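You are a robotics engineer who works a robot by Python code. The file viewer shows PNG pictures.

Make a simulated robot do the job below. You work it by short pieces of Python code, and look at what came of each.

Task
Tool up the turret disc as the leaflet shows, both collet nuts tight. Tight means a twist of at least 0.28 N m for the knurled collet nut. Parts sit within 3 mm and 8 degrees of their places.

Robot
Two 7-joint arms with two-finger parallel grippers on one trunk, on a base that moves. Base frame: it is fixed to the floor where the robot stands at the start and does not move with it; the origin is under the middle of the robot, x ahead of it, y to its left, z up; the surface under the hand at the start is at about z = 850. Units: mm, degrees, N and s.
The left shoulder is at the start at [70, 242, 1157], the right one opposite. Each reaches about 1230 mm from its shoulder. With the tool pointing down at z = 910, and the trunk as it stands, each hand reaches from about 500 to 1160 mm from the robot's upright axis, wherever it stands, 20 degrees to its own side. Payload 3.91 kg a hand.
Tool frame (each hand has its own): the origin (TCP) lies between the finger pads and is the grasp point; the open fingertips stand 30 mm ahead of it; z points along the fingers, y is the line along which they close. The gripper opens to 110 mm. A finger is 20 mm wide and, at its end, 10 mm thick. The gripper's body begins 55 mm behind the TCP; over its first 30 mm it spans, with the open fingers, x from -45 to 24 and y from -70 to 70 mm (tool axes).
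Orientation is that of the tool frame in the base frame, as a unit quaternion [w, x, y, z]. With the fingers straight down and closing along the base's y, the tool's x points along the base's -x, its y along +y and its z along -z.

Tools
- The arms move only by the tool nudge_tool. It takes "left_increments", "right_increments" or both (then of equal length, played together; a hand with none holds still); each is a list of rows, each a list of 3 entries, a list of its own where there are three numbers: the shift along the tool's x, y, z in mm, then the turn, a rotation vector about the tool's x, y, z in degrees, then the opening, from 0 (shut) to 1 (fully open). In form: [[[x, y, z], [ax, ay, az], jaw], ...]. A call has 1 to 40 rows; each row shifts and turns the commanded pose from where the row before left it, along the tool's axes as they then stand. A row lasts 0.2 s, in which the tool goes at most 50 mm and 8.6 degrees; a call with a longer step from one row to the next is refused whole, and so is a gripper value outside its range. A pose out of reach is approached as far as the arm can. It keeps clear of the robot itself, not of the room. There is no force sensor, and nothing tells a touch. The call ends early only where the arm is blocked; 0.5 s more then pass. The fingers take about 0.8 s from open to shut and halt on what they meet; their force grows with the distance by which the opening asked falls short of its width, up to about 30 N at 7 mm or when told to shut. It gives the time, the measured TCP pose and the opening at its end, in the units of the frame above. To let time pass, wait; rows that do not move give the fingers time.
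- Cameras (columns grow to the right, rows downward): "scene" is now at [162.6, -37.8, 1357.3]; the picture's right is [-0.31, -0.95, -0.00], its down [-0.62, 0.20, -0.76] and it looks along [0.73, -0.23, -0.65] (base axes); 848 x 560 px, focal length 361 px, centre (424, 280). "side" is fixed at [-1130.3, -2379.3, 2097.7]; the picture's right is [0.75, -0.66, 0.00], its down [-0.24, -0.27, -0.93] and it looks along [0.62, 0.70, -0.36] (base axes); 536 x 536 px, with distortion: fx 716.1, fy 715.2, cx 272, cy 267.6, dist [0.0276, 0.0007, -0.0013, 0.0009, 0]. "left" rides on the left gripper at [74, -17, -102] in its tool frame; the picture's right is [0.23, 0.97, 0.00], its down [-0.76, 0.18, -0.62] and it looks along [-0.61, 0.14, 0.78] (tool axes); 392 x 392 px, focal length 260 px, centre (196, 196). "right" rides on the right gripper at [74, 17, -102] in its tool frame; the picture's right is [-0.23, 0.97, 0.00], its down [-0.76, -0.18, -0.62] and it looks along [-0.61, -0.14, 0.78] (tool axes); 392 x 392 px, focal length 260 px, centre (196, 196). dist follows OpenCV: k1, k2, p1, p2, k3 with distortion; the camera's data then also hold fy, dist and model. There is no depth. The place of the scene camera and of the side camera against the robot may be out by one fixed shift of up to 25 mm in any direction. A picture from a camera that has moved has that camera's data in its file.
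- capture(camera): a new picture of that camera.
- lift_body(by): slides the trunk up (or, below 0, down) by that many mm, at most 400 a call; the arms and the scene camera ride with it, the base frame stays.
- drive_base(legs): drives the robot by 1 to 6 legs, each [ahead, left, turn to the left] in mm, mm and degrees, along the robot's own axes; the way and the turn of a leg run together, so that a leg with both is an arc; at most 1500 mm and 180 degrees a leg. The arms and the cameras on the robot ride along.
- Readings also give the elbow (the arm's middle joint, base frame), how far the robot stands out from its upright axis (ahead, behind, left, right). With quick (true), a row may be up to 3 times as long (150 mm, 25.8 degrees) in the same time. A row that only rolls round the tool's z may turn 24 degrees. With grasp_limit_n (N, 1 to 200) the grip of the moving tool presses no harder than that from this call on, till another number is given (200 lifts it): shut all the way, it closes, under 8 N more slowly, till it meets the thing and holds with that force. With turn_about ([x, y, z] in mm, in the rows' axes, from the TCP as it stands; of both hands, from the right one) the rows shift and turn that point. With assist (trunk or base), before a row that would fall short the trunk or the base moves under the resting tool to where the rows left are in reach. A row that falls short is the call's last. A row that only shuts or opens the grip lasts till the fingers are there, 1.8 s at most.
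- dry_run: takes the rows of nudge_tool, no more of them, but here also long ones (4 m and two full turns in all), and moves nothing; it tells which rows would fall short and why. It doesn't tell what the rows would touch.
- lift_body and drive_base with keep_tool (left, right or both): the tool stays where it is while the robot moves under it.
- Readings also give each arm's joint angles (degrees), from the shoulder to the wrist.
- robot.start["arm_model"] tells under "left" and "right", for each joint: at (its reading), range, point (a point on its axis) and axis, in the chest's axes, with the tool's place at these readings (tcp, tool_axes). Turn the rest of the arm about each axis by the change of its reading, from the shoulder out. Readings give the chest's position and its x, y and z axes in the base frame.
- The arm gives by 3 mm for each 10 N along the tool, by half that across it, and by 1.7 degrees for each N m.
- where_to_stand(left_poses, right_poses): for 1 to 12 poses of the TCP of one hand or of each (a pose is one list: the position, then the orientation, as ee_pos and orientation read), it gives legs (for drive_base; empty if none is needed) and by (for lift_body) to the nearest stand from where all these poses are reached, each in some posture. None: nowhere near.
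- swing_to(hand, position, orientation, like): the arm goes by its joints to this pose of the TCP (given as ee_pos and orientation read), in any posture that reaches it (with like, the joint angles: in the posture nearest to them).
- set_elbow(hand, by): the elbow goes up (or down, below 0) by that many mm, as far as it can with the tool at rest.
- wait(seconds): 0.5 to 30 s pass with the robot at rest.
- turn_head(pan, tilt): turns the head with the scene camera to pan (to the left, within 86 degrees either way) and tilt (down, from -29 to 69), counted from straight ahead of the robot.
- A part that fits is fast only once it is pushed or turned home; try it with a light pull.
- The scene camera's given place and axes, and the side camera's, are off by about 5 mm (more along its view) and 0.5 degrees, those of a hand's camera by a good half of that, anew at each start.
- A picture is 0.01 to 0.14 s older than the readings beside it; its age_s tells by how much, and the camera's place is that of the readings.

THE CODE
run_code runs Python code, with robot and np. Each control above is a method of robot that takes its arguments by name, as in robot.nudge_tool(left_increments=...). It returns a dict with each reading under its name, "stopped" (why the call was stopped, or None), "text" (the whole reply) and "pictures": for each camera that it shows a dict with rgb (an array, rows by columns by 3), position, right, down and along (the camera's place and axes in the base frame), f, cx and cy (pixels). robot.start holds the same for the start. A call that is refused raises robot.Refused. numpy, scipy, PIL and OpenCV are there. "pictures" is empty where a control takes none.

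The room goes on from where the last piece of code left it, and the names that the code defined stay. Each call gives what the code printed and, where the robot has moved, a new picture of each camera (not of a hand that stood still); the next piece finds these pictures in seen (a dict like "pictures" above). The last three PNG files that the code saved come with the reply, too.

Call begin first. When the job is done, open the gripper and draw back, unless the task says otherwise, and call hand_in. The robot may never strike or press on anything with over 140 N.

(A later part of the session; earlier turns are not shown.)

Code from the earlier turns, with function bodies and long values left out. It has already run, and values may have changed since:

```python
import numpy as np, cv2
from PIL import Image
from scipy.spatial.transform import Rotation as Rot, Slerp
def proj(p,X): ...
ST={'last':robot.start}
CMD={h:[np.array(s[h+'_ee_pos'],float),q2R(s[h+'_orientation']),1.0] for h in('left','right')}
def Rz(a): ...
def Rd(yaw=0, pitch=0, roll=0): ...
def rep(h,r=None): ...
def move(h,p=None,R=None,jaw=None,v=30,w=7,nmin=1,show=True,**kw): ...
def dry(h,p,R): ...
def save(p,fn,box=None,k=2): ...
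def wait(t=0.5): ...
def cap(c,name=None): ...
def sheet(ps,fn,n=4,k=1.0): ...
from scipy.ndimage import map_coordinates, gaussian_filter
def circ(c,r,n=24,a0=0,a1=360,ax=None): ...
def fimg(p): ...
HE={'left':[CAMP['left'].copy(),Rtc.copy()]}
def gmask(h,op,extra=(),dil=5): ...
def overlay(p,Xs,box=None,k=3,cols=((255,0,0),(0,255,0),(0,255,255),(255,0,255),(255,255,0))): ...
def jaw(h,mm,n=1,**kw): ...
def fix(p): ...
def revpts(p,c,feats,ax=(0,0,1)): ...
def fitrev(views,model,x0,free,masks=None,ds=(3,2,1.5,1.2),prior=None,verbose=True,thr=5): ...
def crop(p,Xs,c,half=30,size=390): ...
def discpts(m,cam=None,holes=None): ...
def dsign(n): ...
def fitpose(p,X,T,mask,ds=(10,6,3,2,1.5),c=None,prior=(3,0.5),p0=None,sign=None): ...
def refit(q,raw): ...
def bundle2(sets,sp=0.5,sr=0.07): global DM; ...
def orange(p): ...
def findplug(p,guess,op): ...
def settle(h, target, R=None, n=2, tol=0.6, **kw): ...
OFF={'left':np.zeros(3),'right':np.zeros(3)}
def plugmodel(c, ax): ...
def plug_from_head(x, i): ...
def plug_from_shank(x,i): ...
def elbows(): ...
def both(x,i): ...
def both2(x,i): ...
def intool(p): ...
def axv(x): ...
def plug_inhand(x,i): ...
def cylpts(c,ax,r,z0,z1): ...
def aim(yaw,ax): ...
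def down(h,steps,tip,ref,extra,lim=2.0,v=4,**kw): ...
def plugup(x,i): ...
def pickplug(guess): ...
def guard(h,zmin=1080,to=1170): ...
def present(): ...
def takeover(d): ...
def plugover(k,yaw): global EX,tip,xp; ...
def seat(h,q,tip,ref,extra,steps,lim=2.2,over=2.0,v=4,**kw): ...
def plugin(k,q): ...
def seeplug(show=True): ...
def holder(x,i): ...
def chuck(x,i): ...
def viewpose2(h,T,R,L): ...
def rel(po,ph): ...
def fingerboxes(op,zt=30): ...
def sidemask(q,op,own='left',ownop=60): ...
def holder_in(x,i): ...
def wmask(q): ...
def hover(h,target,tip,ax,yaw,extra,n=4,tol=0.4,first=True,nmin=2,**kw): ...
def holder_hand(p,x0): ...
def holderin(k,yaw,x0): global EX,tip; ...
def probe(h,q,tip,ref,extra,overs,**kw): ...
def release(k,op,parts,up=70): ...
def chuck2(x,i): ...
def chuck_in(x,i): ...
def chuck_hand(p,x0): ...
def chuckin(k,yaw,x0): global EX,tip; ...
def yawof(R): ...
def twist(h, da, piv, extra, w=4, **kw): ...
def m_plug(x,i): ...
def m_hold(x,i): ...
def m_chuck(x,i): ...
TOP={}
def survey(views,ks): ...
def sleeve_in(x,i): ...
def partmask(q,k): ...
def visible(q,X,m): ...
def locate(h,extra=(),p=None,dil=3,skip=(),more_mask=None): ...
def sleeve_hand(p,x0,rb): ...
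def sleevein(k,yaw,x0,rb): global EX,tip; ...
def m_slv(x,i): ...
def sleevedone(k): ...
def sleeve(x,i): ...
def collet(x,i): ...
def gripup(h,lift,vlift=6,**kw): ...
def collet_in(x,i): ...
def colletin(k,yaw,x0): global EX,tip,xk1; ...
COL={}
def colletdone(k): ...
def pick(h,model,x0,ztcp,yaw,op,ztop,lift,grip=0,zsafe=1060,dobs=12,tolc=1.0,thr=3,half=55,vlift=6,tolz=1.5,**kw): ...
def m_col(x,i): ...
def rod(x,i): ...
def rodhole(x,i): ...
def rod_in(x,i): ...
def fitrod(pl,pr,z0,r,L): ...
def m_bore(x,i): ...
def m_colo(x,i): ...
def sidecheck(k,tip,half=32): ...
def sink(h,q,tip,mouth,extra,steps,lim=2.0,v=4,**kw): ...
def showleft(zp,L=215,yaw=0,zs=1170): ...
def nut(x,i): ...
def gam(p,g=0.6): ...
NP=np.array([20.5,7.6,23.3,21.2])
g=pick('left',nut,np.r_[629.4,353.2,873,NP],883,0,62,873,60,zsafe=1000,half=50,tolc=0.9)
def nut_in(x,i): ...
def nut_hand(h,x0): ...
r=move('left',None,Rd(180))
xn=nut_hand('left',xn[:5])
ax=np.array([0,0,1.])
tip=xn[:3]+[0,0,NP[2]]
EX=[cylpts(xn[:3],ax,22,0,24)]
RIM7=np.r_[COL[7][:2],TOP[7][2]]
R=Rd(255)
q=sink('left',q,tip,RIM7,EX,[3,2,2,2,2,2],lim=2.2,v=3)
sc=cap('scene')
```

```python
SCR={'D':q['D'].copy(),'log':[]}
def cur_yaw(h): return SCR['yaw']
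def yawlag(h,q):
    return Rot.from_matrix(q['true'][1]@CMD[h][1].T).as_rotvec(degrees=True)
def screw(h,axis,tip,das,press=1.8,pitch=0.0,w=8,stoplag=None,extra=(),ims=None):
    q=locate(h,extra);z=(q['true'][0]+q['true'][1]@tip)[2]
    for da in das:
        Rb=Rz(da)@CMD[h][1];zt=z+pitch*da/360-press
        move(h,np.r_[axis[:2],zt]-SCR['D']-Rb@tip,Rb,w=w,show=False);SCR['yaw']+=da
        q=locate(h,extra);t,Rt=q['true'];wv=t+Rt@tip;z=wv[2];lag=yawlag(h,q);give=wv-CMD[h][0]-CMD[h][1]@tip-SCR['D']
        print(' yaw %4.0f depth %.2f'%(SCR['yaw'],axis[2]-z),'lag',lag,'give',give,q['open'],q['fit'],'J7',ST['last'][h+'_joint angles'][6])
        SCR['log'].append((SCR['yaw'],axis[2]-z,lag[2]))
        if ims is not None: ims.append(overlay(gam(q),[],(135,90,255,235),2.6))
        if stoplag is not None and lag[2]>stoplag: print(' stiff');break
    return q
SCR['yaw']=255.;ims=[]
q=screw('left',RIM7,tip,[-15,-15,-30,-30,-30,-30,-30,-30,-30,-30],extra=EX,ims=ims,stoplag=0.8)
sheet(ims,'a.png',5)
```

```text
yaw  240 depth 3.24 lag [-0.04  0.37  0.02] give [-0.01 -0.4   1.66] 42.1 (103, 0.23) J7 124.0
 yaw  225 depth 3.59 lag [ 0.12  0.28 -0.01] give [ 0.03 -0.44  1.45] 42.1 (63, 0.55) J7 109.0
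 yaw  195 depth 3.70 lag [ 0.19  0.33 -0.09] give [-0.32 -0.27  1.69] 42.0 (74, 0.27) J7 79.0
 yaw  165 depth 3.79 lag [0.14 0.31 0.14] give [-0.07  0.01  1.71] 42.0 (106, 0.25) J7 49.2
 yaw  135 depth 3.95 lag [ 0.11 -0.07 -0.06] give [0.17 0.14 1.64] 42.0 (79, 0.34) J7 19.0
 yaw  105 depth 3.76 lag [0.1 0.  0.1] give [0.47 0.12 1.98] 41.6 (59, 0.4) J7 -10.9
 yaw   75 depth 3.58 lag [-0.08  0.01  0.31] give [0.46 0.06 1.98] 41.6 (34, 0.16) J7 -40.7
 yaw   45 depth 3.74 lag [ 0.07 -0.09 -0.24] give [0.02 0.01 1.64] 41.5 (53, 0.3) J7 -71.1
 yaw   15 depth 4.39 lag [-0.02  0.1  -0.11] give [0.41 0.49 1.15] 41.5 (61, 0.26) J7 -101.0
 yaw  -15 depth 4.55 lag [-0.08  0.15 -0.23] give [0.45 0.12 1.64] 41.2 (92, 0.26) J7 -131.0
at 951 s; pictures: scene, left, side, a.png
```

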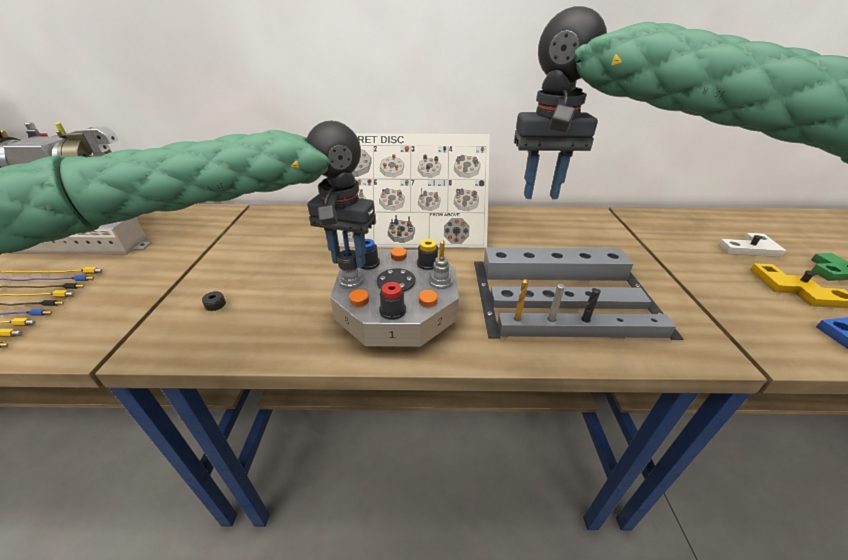

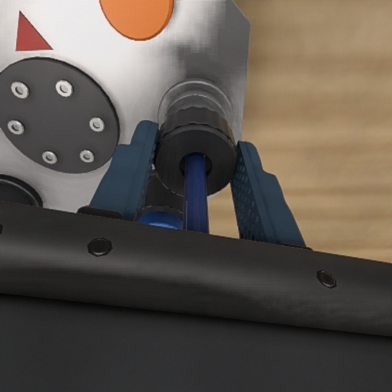

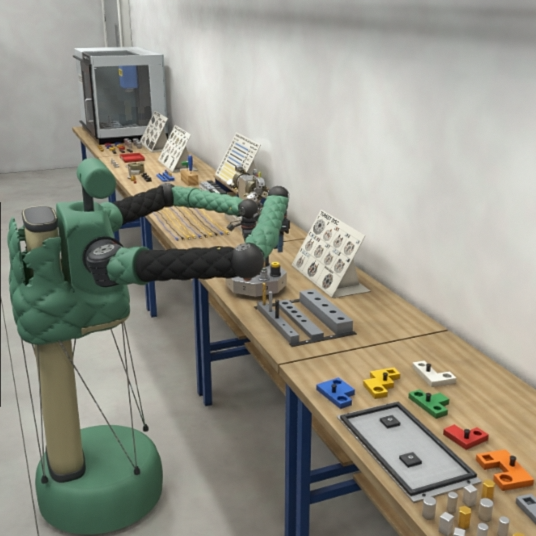

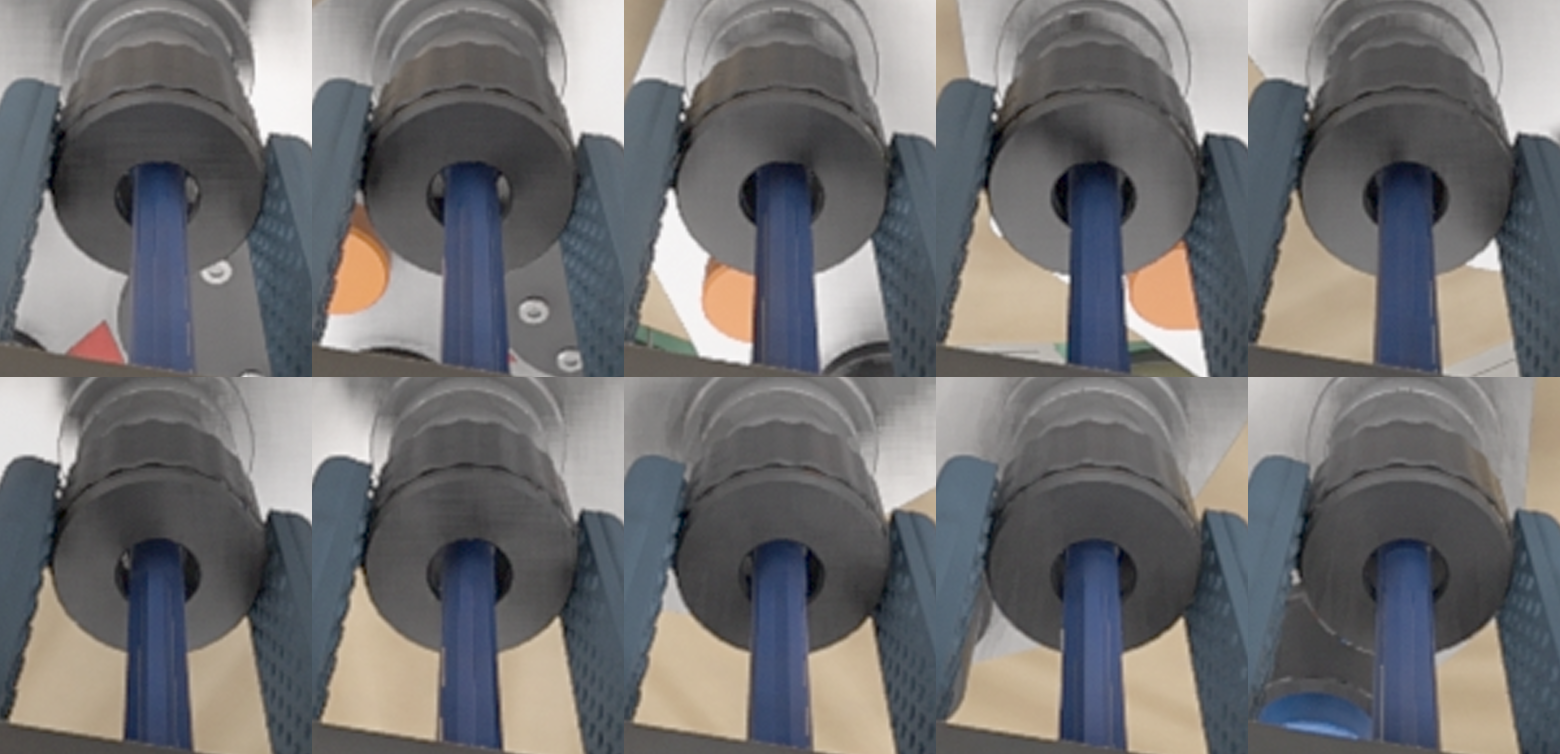

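```python
def nut_world(x,i):
    return x[:3],[('ring',NP[0],-0.7,125,160,6),('ring',NP[0],-0.7,200,235,6),('ring',NP[1],0,-100,-50,4),('ring',NP[1],0,50,100,4),('ring',NP[3],-NP[2]+0.5,-55,55,14)],(0,0,1)
def regrip(h,axis,zb,yaw1,op=58,**kw):
    """zb: height of the nut's underside"""
    global tip,EX
    move(h,CMD[h][0]+[0,0,1.5],show=False);jaw(h,op,show=False)
    T=np.r_[axis[:2],zb+34.0]
    while abs(yaw1-SCR['yaw'])>1e-6:
        da=np.clip(yaw1-SCR['yaw'],-140,140);move(h,T-SCR['D'],Rz(da)@CMD[h][1],w=20,show=False);SCR['yaw']+=da
    Ds=[]
    for i in range(4):
        q=locate(h,EX);t,Rt=q['true'];Ds.append(t-CMD[h][0]);e=t-T
        if i>=1 and np.abs(e).max()<0.8: break
        move(h,T-np.mean(Ds,0),show=False)
    SCR['D']=0.5*SCR['D']+0.5*np.mean(Ds,0)
    jaw(h,0,show=False,**kw);q=locate(h,EX);t,Rt=q['true'];tip=Rt.T@(np.r_[axis[:2],zb]-t);print('regrip e',e,'tip',tip,'open',q['open'],'D',SCR['D'],'lag',yawlag(h,q))
    tip[1]*=0.3;tip[0]*=0.7
    EX=[cylpts(tip-[0,0,NP[2]],(0,0,1),22,0,24)];return q
zb=RIM7[2]-4.55
q=regrip('left',RIM7,zb,255);ims=[]
q=screw('left',RIM7,tip,[-15,-15,-30,-30,-30,-30,-30,-30,-30,-30],press=1.0,pitch=1.75,extra=EX,ims=ims,stoplag=0.7)
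sheet(ims,'a.png',5)
```

```text
regrip e [-0.01 -0.36  0.12] tip [-0.15 -0.2  33.53] open 41.4 D [-0.63  3.3  -1.87] lag [-0.02  0.19 -0.21]
 yaw  240 depth 4.80 lag [-0.09  0.21 -0.04] give [0.25 0.16 0.82] 41.4 (106, 0.28) J7 124.1
 yaw  225 depth 4.98 lag [0.19 0.09 0.29] give [ 0.34 -0.22  0.89] 41.4 (67, 0.42) J7 109.5
 yaw  195 depth 5.16 lag [ 0.29 -0.07  0.18] give [ 0.61 -0.17  0.97] 41.4 (72, 0.27) J7 79.5
 yaw  165 depth 5.33 lag [0.11 0.01 0.09] give [ 0.12 -0.02  0.97] 41.4 (106, 0.25) J7 49.2
 yaw  135 depth 5.43 lag [ 0.19 -0.05 -0.08] give [-0.04 -0.14  1.05] 41.4 (82, 0.37) J7 19.0
 yaw  105 depth 5.30 lag [ 0.14 -0.09  0.14] give [ 0.24 -0.17  1.28] 41.4 (61, 0.38) J7 -10.7
 yaw   75 depth 5.32 lag [ 0.17 -0.14 -0.05] give [0.54 0.05 1.13] 41.4 (36, 0.21) J7 -40.9
 yaw   45 depth 5.11 lag [-0.02 -0.17 -0.01] give [-0.61 -0.19  1.35] 41.4 (52, 0.38) J7 -70.8
 yaw   15 depth 5.70 lag [-0.05 -0.16 -0.06] give [-0.42 -0.09  0.55] 41.4 (62, 0.28) J7 -100.8
 yaw  -15 depth 5.87 lag [-0.09 -0.14  0.01] give [0.03 0.02 0.97] 41.4 (92, 0.25) J7 -130.7
at 968 s; pictures: scene, side, a.png
```

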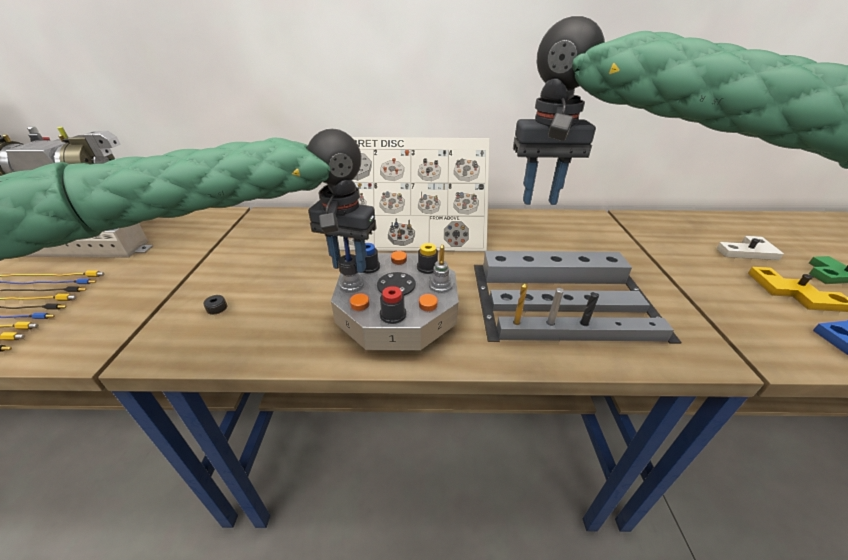

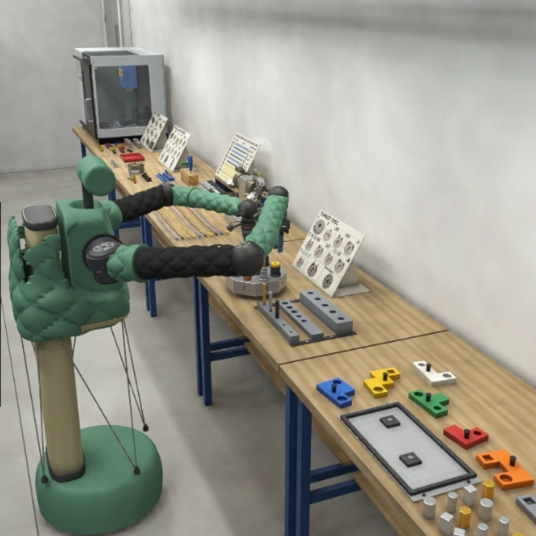

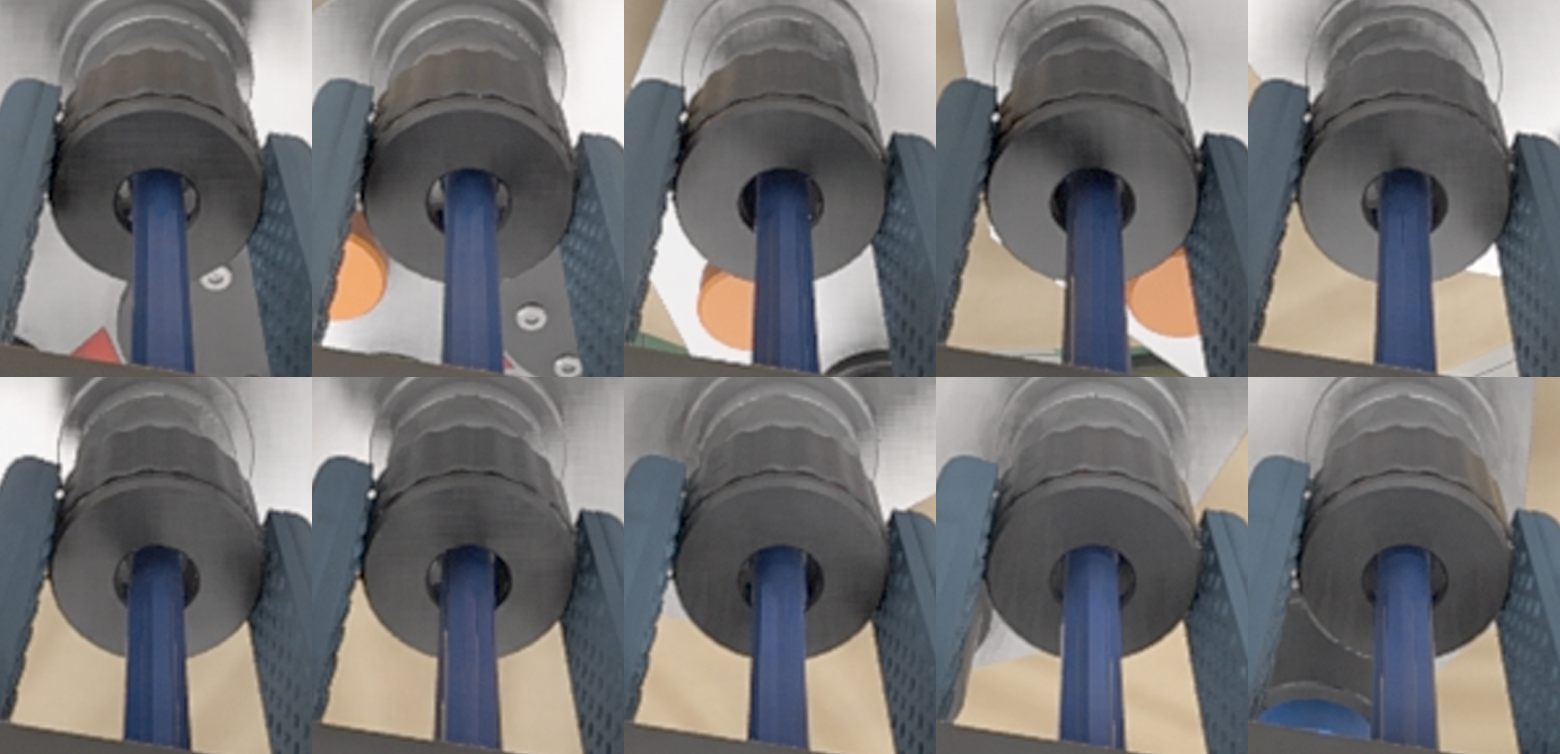

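```python
T=np.r_[COL[7][:2],965]
for yaw,pt,ro in [(0,55,0),(10,55,0),(25,55,0),(0,65,0),(15,60,0)]:
    R=Rd(yaw,pt,ro);po=viewpose2('right',T,R,255);print(yaw,pt,po,po+R@HE['right'][0],[ (po+R@[0,s*30,30]).round() for s in(-1,1)],dry('right',po,R))
```

```text
0 55 [ 637.14  202.27 1040.42] [ 512.38  218.63 1038.25] [array([ 662.,  172., 1023.]), array([ 662.,  232., 1023.])] every row is in reach
10 55 [ 638.64  181.61 1040.42] [ 512.93  176.06 1038.25] [array([ 668.,  156., 1023.]), array([ 658.,  215., 1023.])] every row is in reach
25 55 [ 647.53  151.89 1040.42] [ 527.54  113.99 1038.25] [array([ 682.,  135., 1023.]), array([ 657.,  189., 1023.])] every row is in reach
0 65 [ 625.85  202.27 1018.65] [503.36 218.63 994.84] [array([ 653.,  172., 1006.]), array([ 653.,  232., 1006.])] every row is in reach
15 60 [ 634.82  169.87 1029.78] [ 510.72  153.56 1016.74] [array([ 668.,  148., 1015.]), array([ 652.,  206., 1015.])] every row is in reach
at 968 s; pictures: scene, side
```

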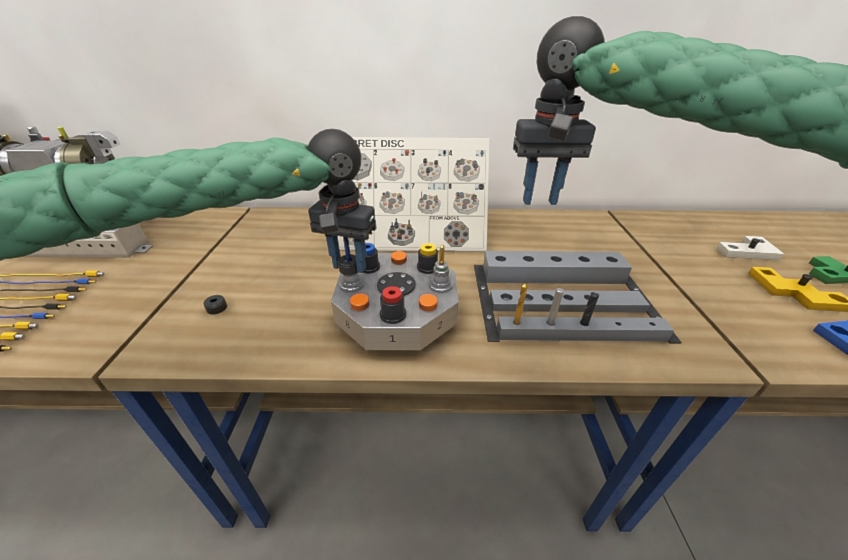

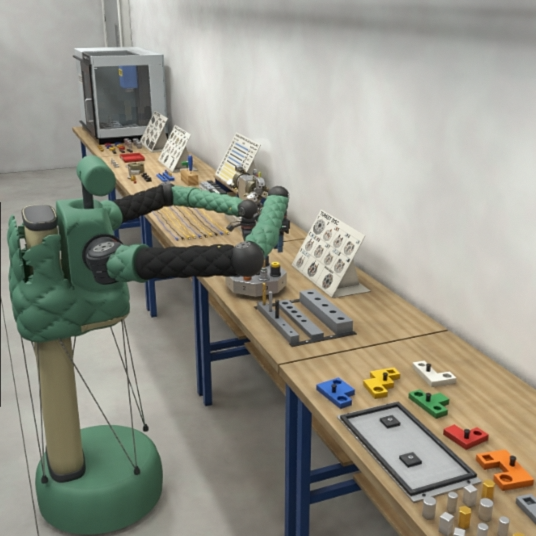

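```python
move('left',CMD['left'][0]+[0,0,1.0],show=False);jaw('left',58,show=False)
ROB=Rd(12,62);pob=viewpose2('right',T,ROB,262);print(pob)
move('right',[610,-60,1140],Rd(5,30),jaw=0.75,show=False)
move('right',pob+[-25,0,50],ROB,show=False);print(elbows());move('right',pob);print(elbows());rep('left')
wait(0.5);o=locate('right');print(o['fit'],o['T'][0]-o['true'][0])
Image.fromarray(overlay(gam(o,0.8),[circ(np.r_[COL[7][:2],z],21.2,16,100,260)[0] for z in(966.3,989.6)]+[o['X']],(120,30,280,190),6.5)).save('a.png')
```

```text
[ 624.41  174.85 1026.56]
[array([ 496.31,  631.59, 1170.  ]), array([ 581.45, -323.95, 1257.1 ])]
right t 975.3 pos [ 620.3   177.84 1032.9 ] err [-4.12  2.98  6.34] rot [ 0.11  0.   -0.3 ] open 82.1 J [97.7, 19.0, -101.3, 130.8, -151.4, 93.0, -75.5] stop None
[array([ 496.31,  631.59, 1170.  ]), array([ 587.06, -325.82, 1228.3 ])]
left t 975.3 pos [ 756.58  201.92 1000.2 ] err [ 0.11  4.79 -1.51] rot [-0.06 -0.04 -0.04] open 58.4 J [91.2, 41.8, -87.7, 106.1, -88.9, 92.7, -130.6] stop None
(88, 0.49) [-1.05  0.61 -0.27]
at 976 s; pictures: scene, right, left, side, a.png
```

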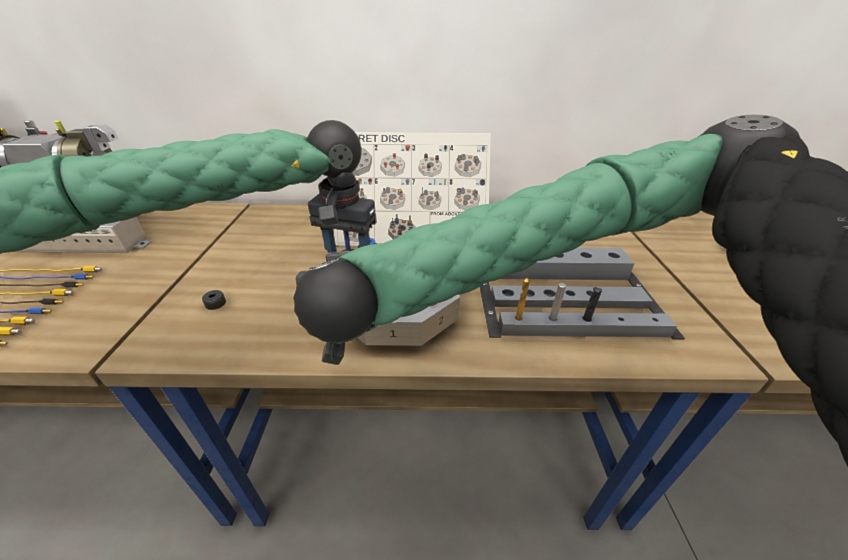

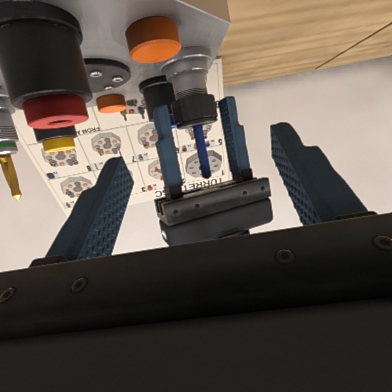

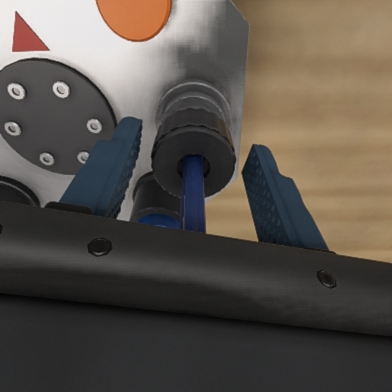

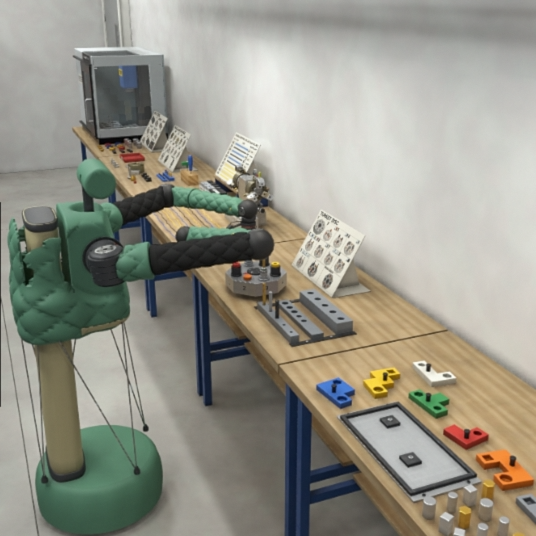

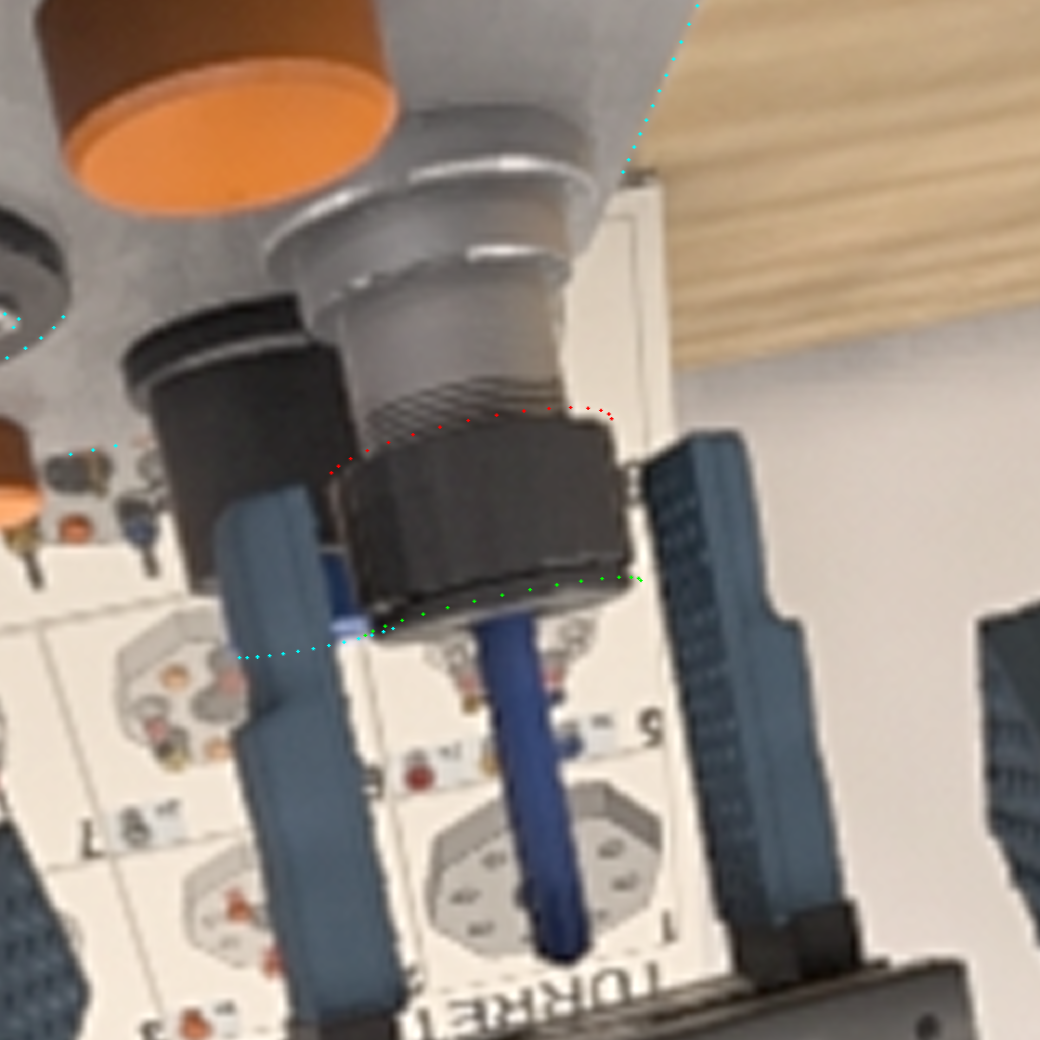

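```python
CMD['right'][0]=CMD['right'][0]+np.array([-3.8,2.7,6.0]);OFF['right']=np.zeros(3)
def gap(h,axis,n=3):
    out=[]
    for _ in range(n):
        o=fix(cap(h));im=fimg(o).mean(2);v=o['position']-axis;ph=np.arctan2(v[1],v[0])
        def prof(R,zs,a=25):
            A=ph+np.radians(np.linspace(-a,a,15));X=np.stack([axis[0]+R*np.cos(A)[None]+0*zs[:,None],axis[1]+R*np.sin(A)[None]+0*zs[:,None],zs[:,None]+0*A[None]],-1)
            u=proj(o,X)-0.5;return map_coordinates(im,[u[...,1],u[...,0]],order=1).mean(1)
        zs=np.arange(958,975,.1);g=-np.gradient(prof(21.2,zs));w=np.clip(g-0.6*g.max(),0,None);zn=(w*zs).sum()/w.sum()
        zs=np.arange(941,949,.1);p=prof(19.4,zs,40);w=np.clip(p-(p.min()+0.6*(p.max()-p.min())),0,None);zr=(w*zs).sum()/w.sum()
        out.append((zn,zr,zn-zr))
    print('nut underside, shoulder, gap',np.mean(out,0),np.std(out,0));return np.mean(out,0),o
g0,o0=gap('right',COL[7])
zb=966.7
q=regrip('left',RIM7,zb,255);ims=[]
q=screw('left',RIM7,tip,[-15,-15,-30,-30,-30,-30,-30,-30,-30,-30],press=1.0,pitch=1.5,extra=EX,ims=ims,stoplag=0.7)
wait(0.5);g1,o1=gap('right',COL[7])
sheet([crop(gam(o,0.8),[],COL[7]+[0,0,0],70,700) for o in(o0,o1)],'a.png',2)
```

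```text
nut underside, shoulder, gap [960.7  943.77  16.93] [0. 0. 0.]
regrip e [-0.01 -0.17 -0.32] tip [ 0.01 -0.11 34.63] open 41.3 D [-0.79  2.8  -1.97] lag [-0.02 -0.01  0.12]
 yaw  240 depth 5.73 lag [-0.05 -0.07 -0.05] give [-0.08 -0.02  0.81] 41.3 (109, 0.41) J7 124.3
 yaw  225 depth 5.89 lag [-0.09  0.07  0.09] give [-0.23  0.09  0.9 ] 41.2 (61, 0.45) J7 109.3
 yaw  195 depth 6.18 lag [-0.12  0.06 -0.01] give [0.03 0.02 0.83] 41.2 (74, 0.27) J7 79.3
 yaw  165 depth 6.20 lag [-0.18 -0.1  -0.06] give [-0.1   0.11  1.11] 41.2 (108, 0.27) J7 49.3
 yaw  135 depth 6.33 lag [-0.14  0.02 -0.13] give [-0.3   0.06  0.99] 41.2 (78, 0.39) J7 18.9
 yaw  105 depth 6.10 lag [0.07 0.11 0.15] give [-0.07 -0.08  1.36] 41.2 (61, 0.39) J7 -10.7
 yaw   75 depth 6.07 lag [0.04 0.07 0.02] give [0.2  0.37 1.15] 41.2 (36, 0.28) J7 -40.7
 yaw   45 depth 5.98 lag [-0.11 -0.01  0.03] give [-0.58  0.31  1.22] 41.2 (53, 0.33) J7 -70.6
 yaw   15 depth 6.79 lag [0.03 0.06 0.1 ] give [-0.13  0.38  0.32] 41.2 (60, 0.31) J7 -100.6
 yaw  -15 depth 6.96 lag [-0.02 -0.02  0.02] give [-0.23  0.24  0.96] 41.2 (92, 0.27) J7 -130.5
nut underside, shoulder, gap [960.53 943.57  16.96] [0. 0. 0.]
at 994 s; pictures: scene, left, side, a.png
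```

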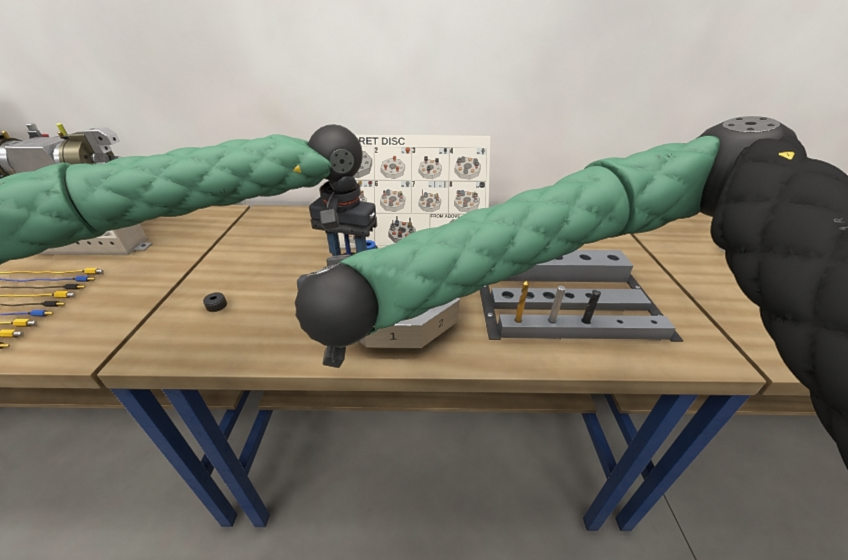

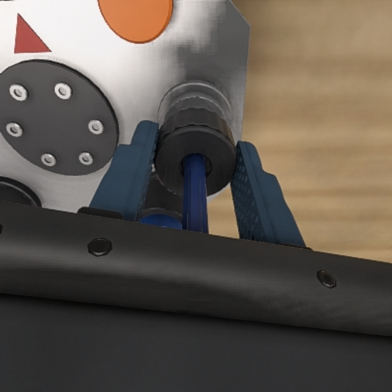

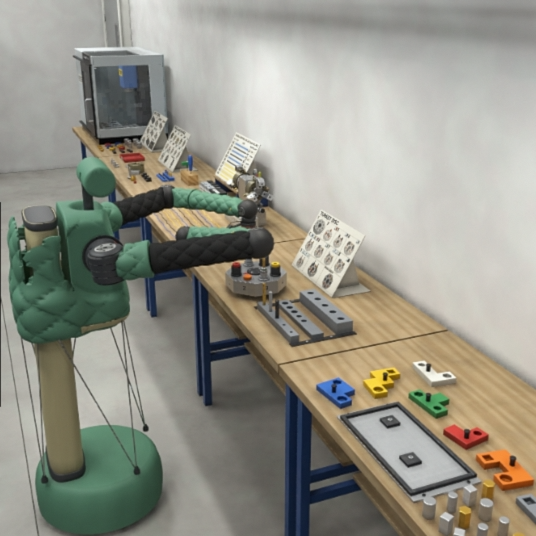

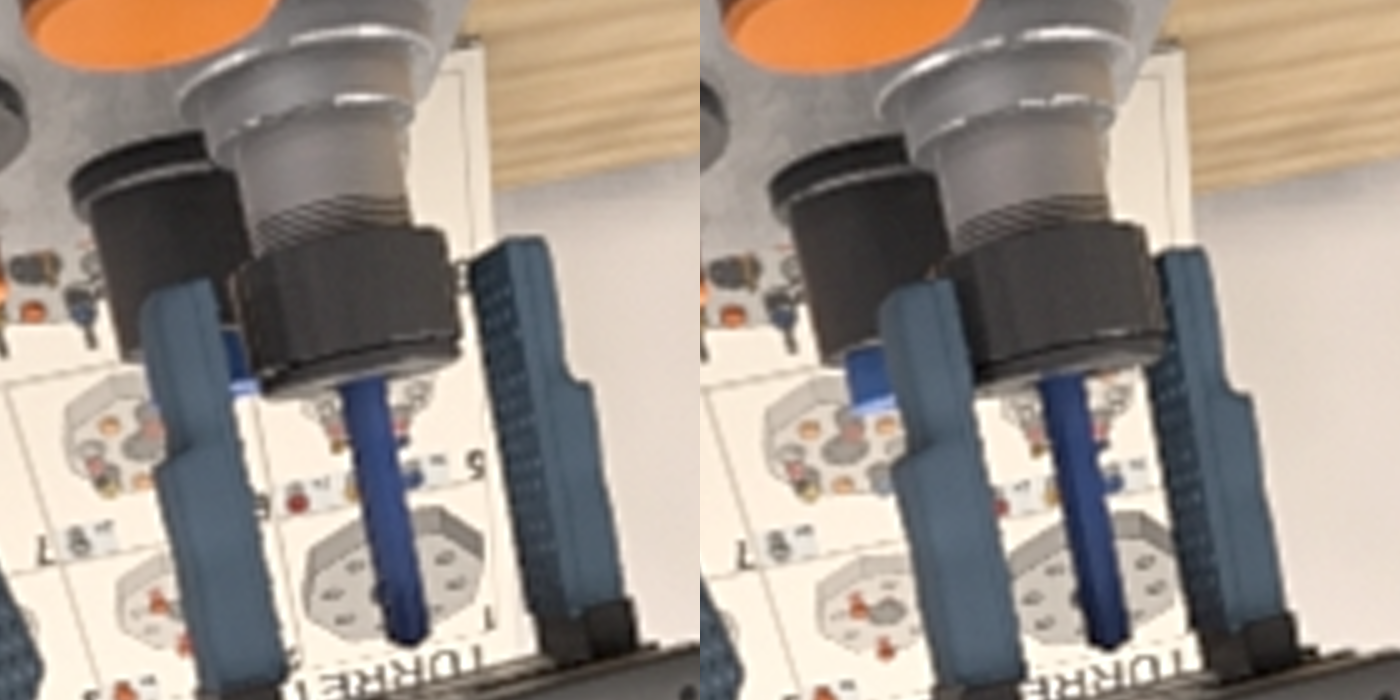

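```python
def gapof(o,axis,zr=(962.8,971)):
    im=fimg(o).mean(2);v=o['position']-axis;ph=np.arctan2(v[1],v[0])
    def prof(R,zs,a=25):
        A=ph+np.radians(np.linspace(-a,a,15));X=np.stack([axis[0]+R*np.cos(A)[None]+0*zs[:,None],axis[1]+R*np.sin(A)[None]+0*zs[:,None],zs[:,None]+0*A[None]],-1)
        u=proj(o,X)-0.5;return map_coordinates(im,[u[...,1],u[...,0]],order=1).mean(1)
    def edge(R,z0,z1,a=25):
        zs=np.arange(z0,z1,.1);g=-np.gradient(prof(R,zs,a));i=g.argmax();w=np.clip(g-0.5*g.max(),0,None)*(abs(zs-zs[i])<1.5);return (w*zs).sum()/w.sum()
    zt=edge(21.2,957,962.3);zn=edge(21.2,*zr);ztop=None
    zs=np.arange(941,949,.1);p=prof(19.4,zs,40);w=np.clip(p-(p.min()+0.6*(p.max()-p.min())),0,None);zs_=(w*zs).sum()/w.sum()
    print('underside %.2f thread end %.2f shoulder %.2f | gaps %.2f %.2f'%(zn,zt,zs_,zn-zt,zn-zs_));return zn,zt,zs_,prof(21.2,np.arange(955,995,.5))
A=gapof(o0,COL[7]);B=gapof(o1,COL[7])
import matplotlib;matplotlib.use('Agg');import matplotlib.pyplot as plt
plt.figure(figsize=(10,4));plt.plot(np.arange(955,995,.5),A[3]);plt.plot(np.arange(955,995,.5),B[3]);plt.grid();plt.savefig('a.png');plt.close()
```

```text
underside 964.98 thread end 960.70 shoulder 943.77 | gaps 4.28 21.21
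underside 963.76 thread end 960.52 shoulder 943.57 | gaps 3.23 20.19
Traceback (most recent call last):
  File "code94", line 13, in <module>
    import matplotlib;matplotlib.use('Agg');import matplotlib.pyplot as plt
    ^^^^^^^^^^^^^^^^^
ModuleNotFoundError: No module named 'matplotlib'
at 994 s; pictures: none, as the robot has not moved
```

```python
zb=965.6
q=regrip('left',RIM7,zb,255);ims=[]
q=screw('left',RIM7,tip,[-15,-15,-30,-30,-30,-30,-30,-30,-30,-30],press=1.0,pitch=1.5,extra=EX,ims=ims,stoplag=0.55)
wait(0.5);o2=fix(cap('right'));gapof(o2,COL[7],(961.8,971))
sheet([crop(gam(o,0.8),[],COL[7]+[0,0,0],70,700) for o in(o1,o2)],'a.png',2);sheet(ims,'b.png',5)
```

```text
regrip e [ 0.32 -0.13  0.72] tip [ 0.08 -0.26 33.99] open 41.5 D [-1.06  3.02 -1.47] lag [-0.1   0.   -0.23]
 yaw  240 depth 6.68 lag [-0.42  0.02  0.02] give [0.37 0.73 0.96] 41.5 (108, 0.46) J7 124.2
 yaw  225 depth 6.82 lag [-0.21 -0.02 -0.06] give [-0.1   0.52  0.92] 41.5 (61, 0.52) J7 109.3
 yaw  195 depth 7.11 lag [-0.09  0.11 -0.08] give [0.16 0.37 0.84] 41.5 (71, 0.24) J7 79.2
 yaw  165 depth 7.26 lag [-0.23  0.05  0.29] give [0.17 0.18 0.98] 41.5 (107, 0.33) J7 49.5
 yaw  135 depth 7.27 lag [-0.18 -0.05  0.26] give [-0.03  0.01  1.12] 41.5 (77, 0.44) J7 19.4
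 yaw  105 depth 6.96 lag [-0.32 -0.11  0.28] give [-0.17  0.34  1.43] 41.5 (58, 0.34) J7 -10.5
 yaw   75 depth 6.91 lag [-0.33 -0.23 -0.07] give [-0.17  0.45  1.18] 41.5 (34, 0.35) J7 -40.8
 yaw   45 depth 7.03 lag [-0.04  0.   -0.12] give [-0.57  0.23  1.  ] 41.5 (53, 0.33) J7 -70.7
 yaw   15 depth 7.74 lag [-0.07 -0.05  0.11] give [-0.51  0.43  0.42] 41.5 (59, 0.32) J7 -100.6
 yaw  -15 depth 7.79 lag [ 0.   -0.02 -0.02] give [-0.46  0.41  1.07] 41.5 (92, 0.17) J7 -130.6
underside 964.17 thread end 960.91 shoulder 943.84 | gaps 3.26 20.33
at 1012 s; pictures: scene, side, a.png, b.png
```

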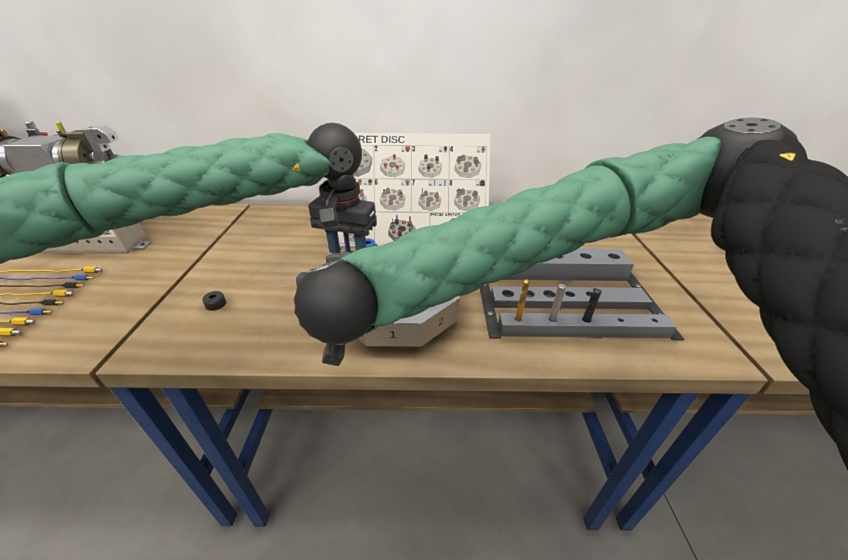

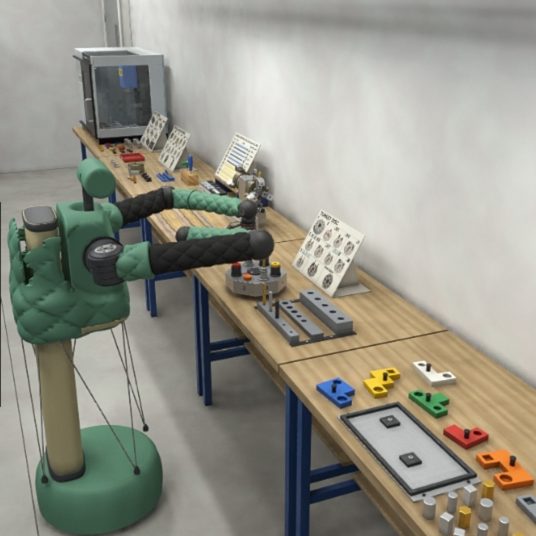

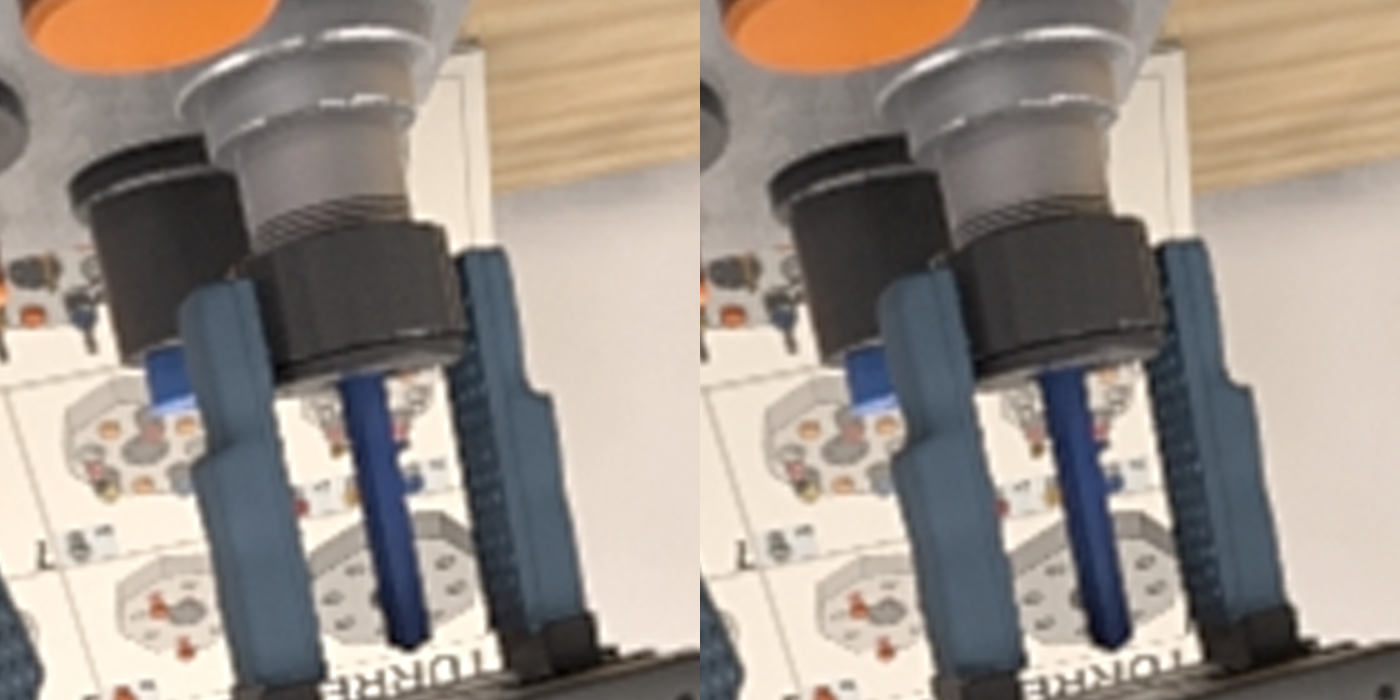

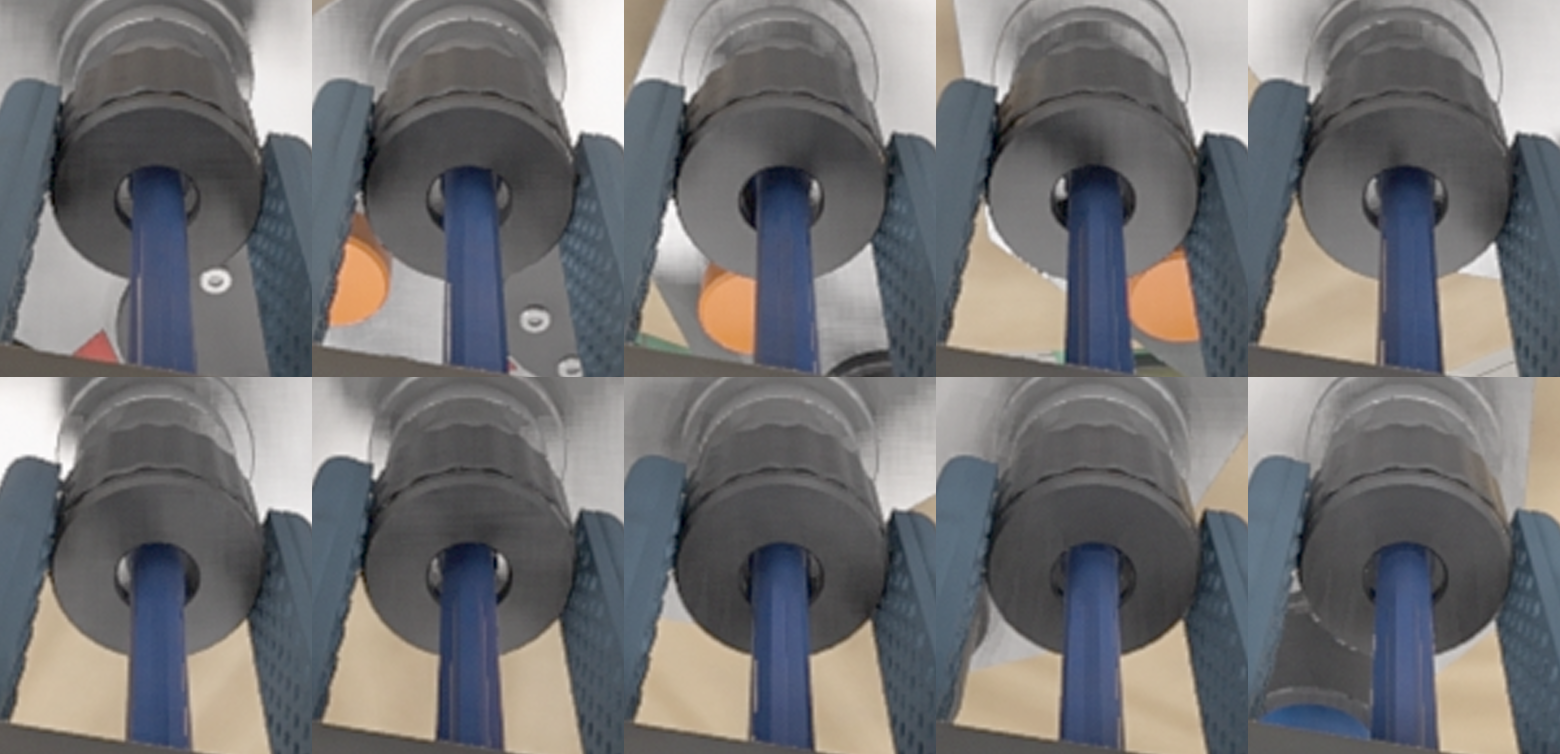

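```python
import inspect
o3=cap('right');l3=cap('left');s3=cap('scene')
save(gam(o3),'a.png',k=2.5);save(gam(l3),'b.png',k=2.5)
save(gam(s3),'c.png',box=(200,100,700,450),k=2.4)
```

```text
at 1012 s; pictures: a.png, b.png, c.png
```

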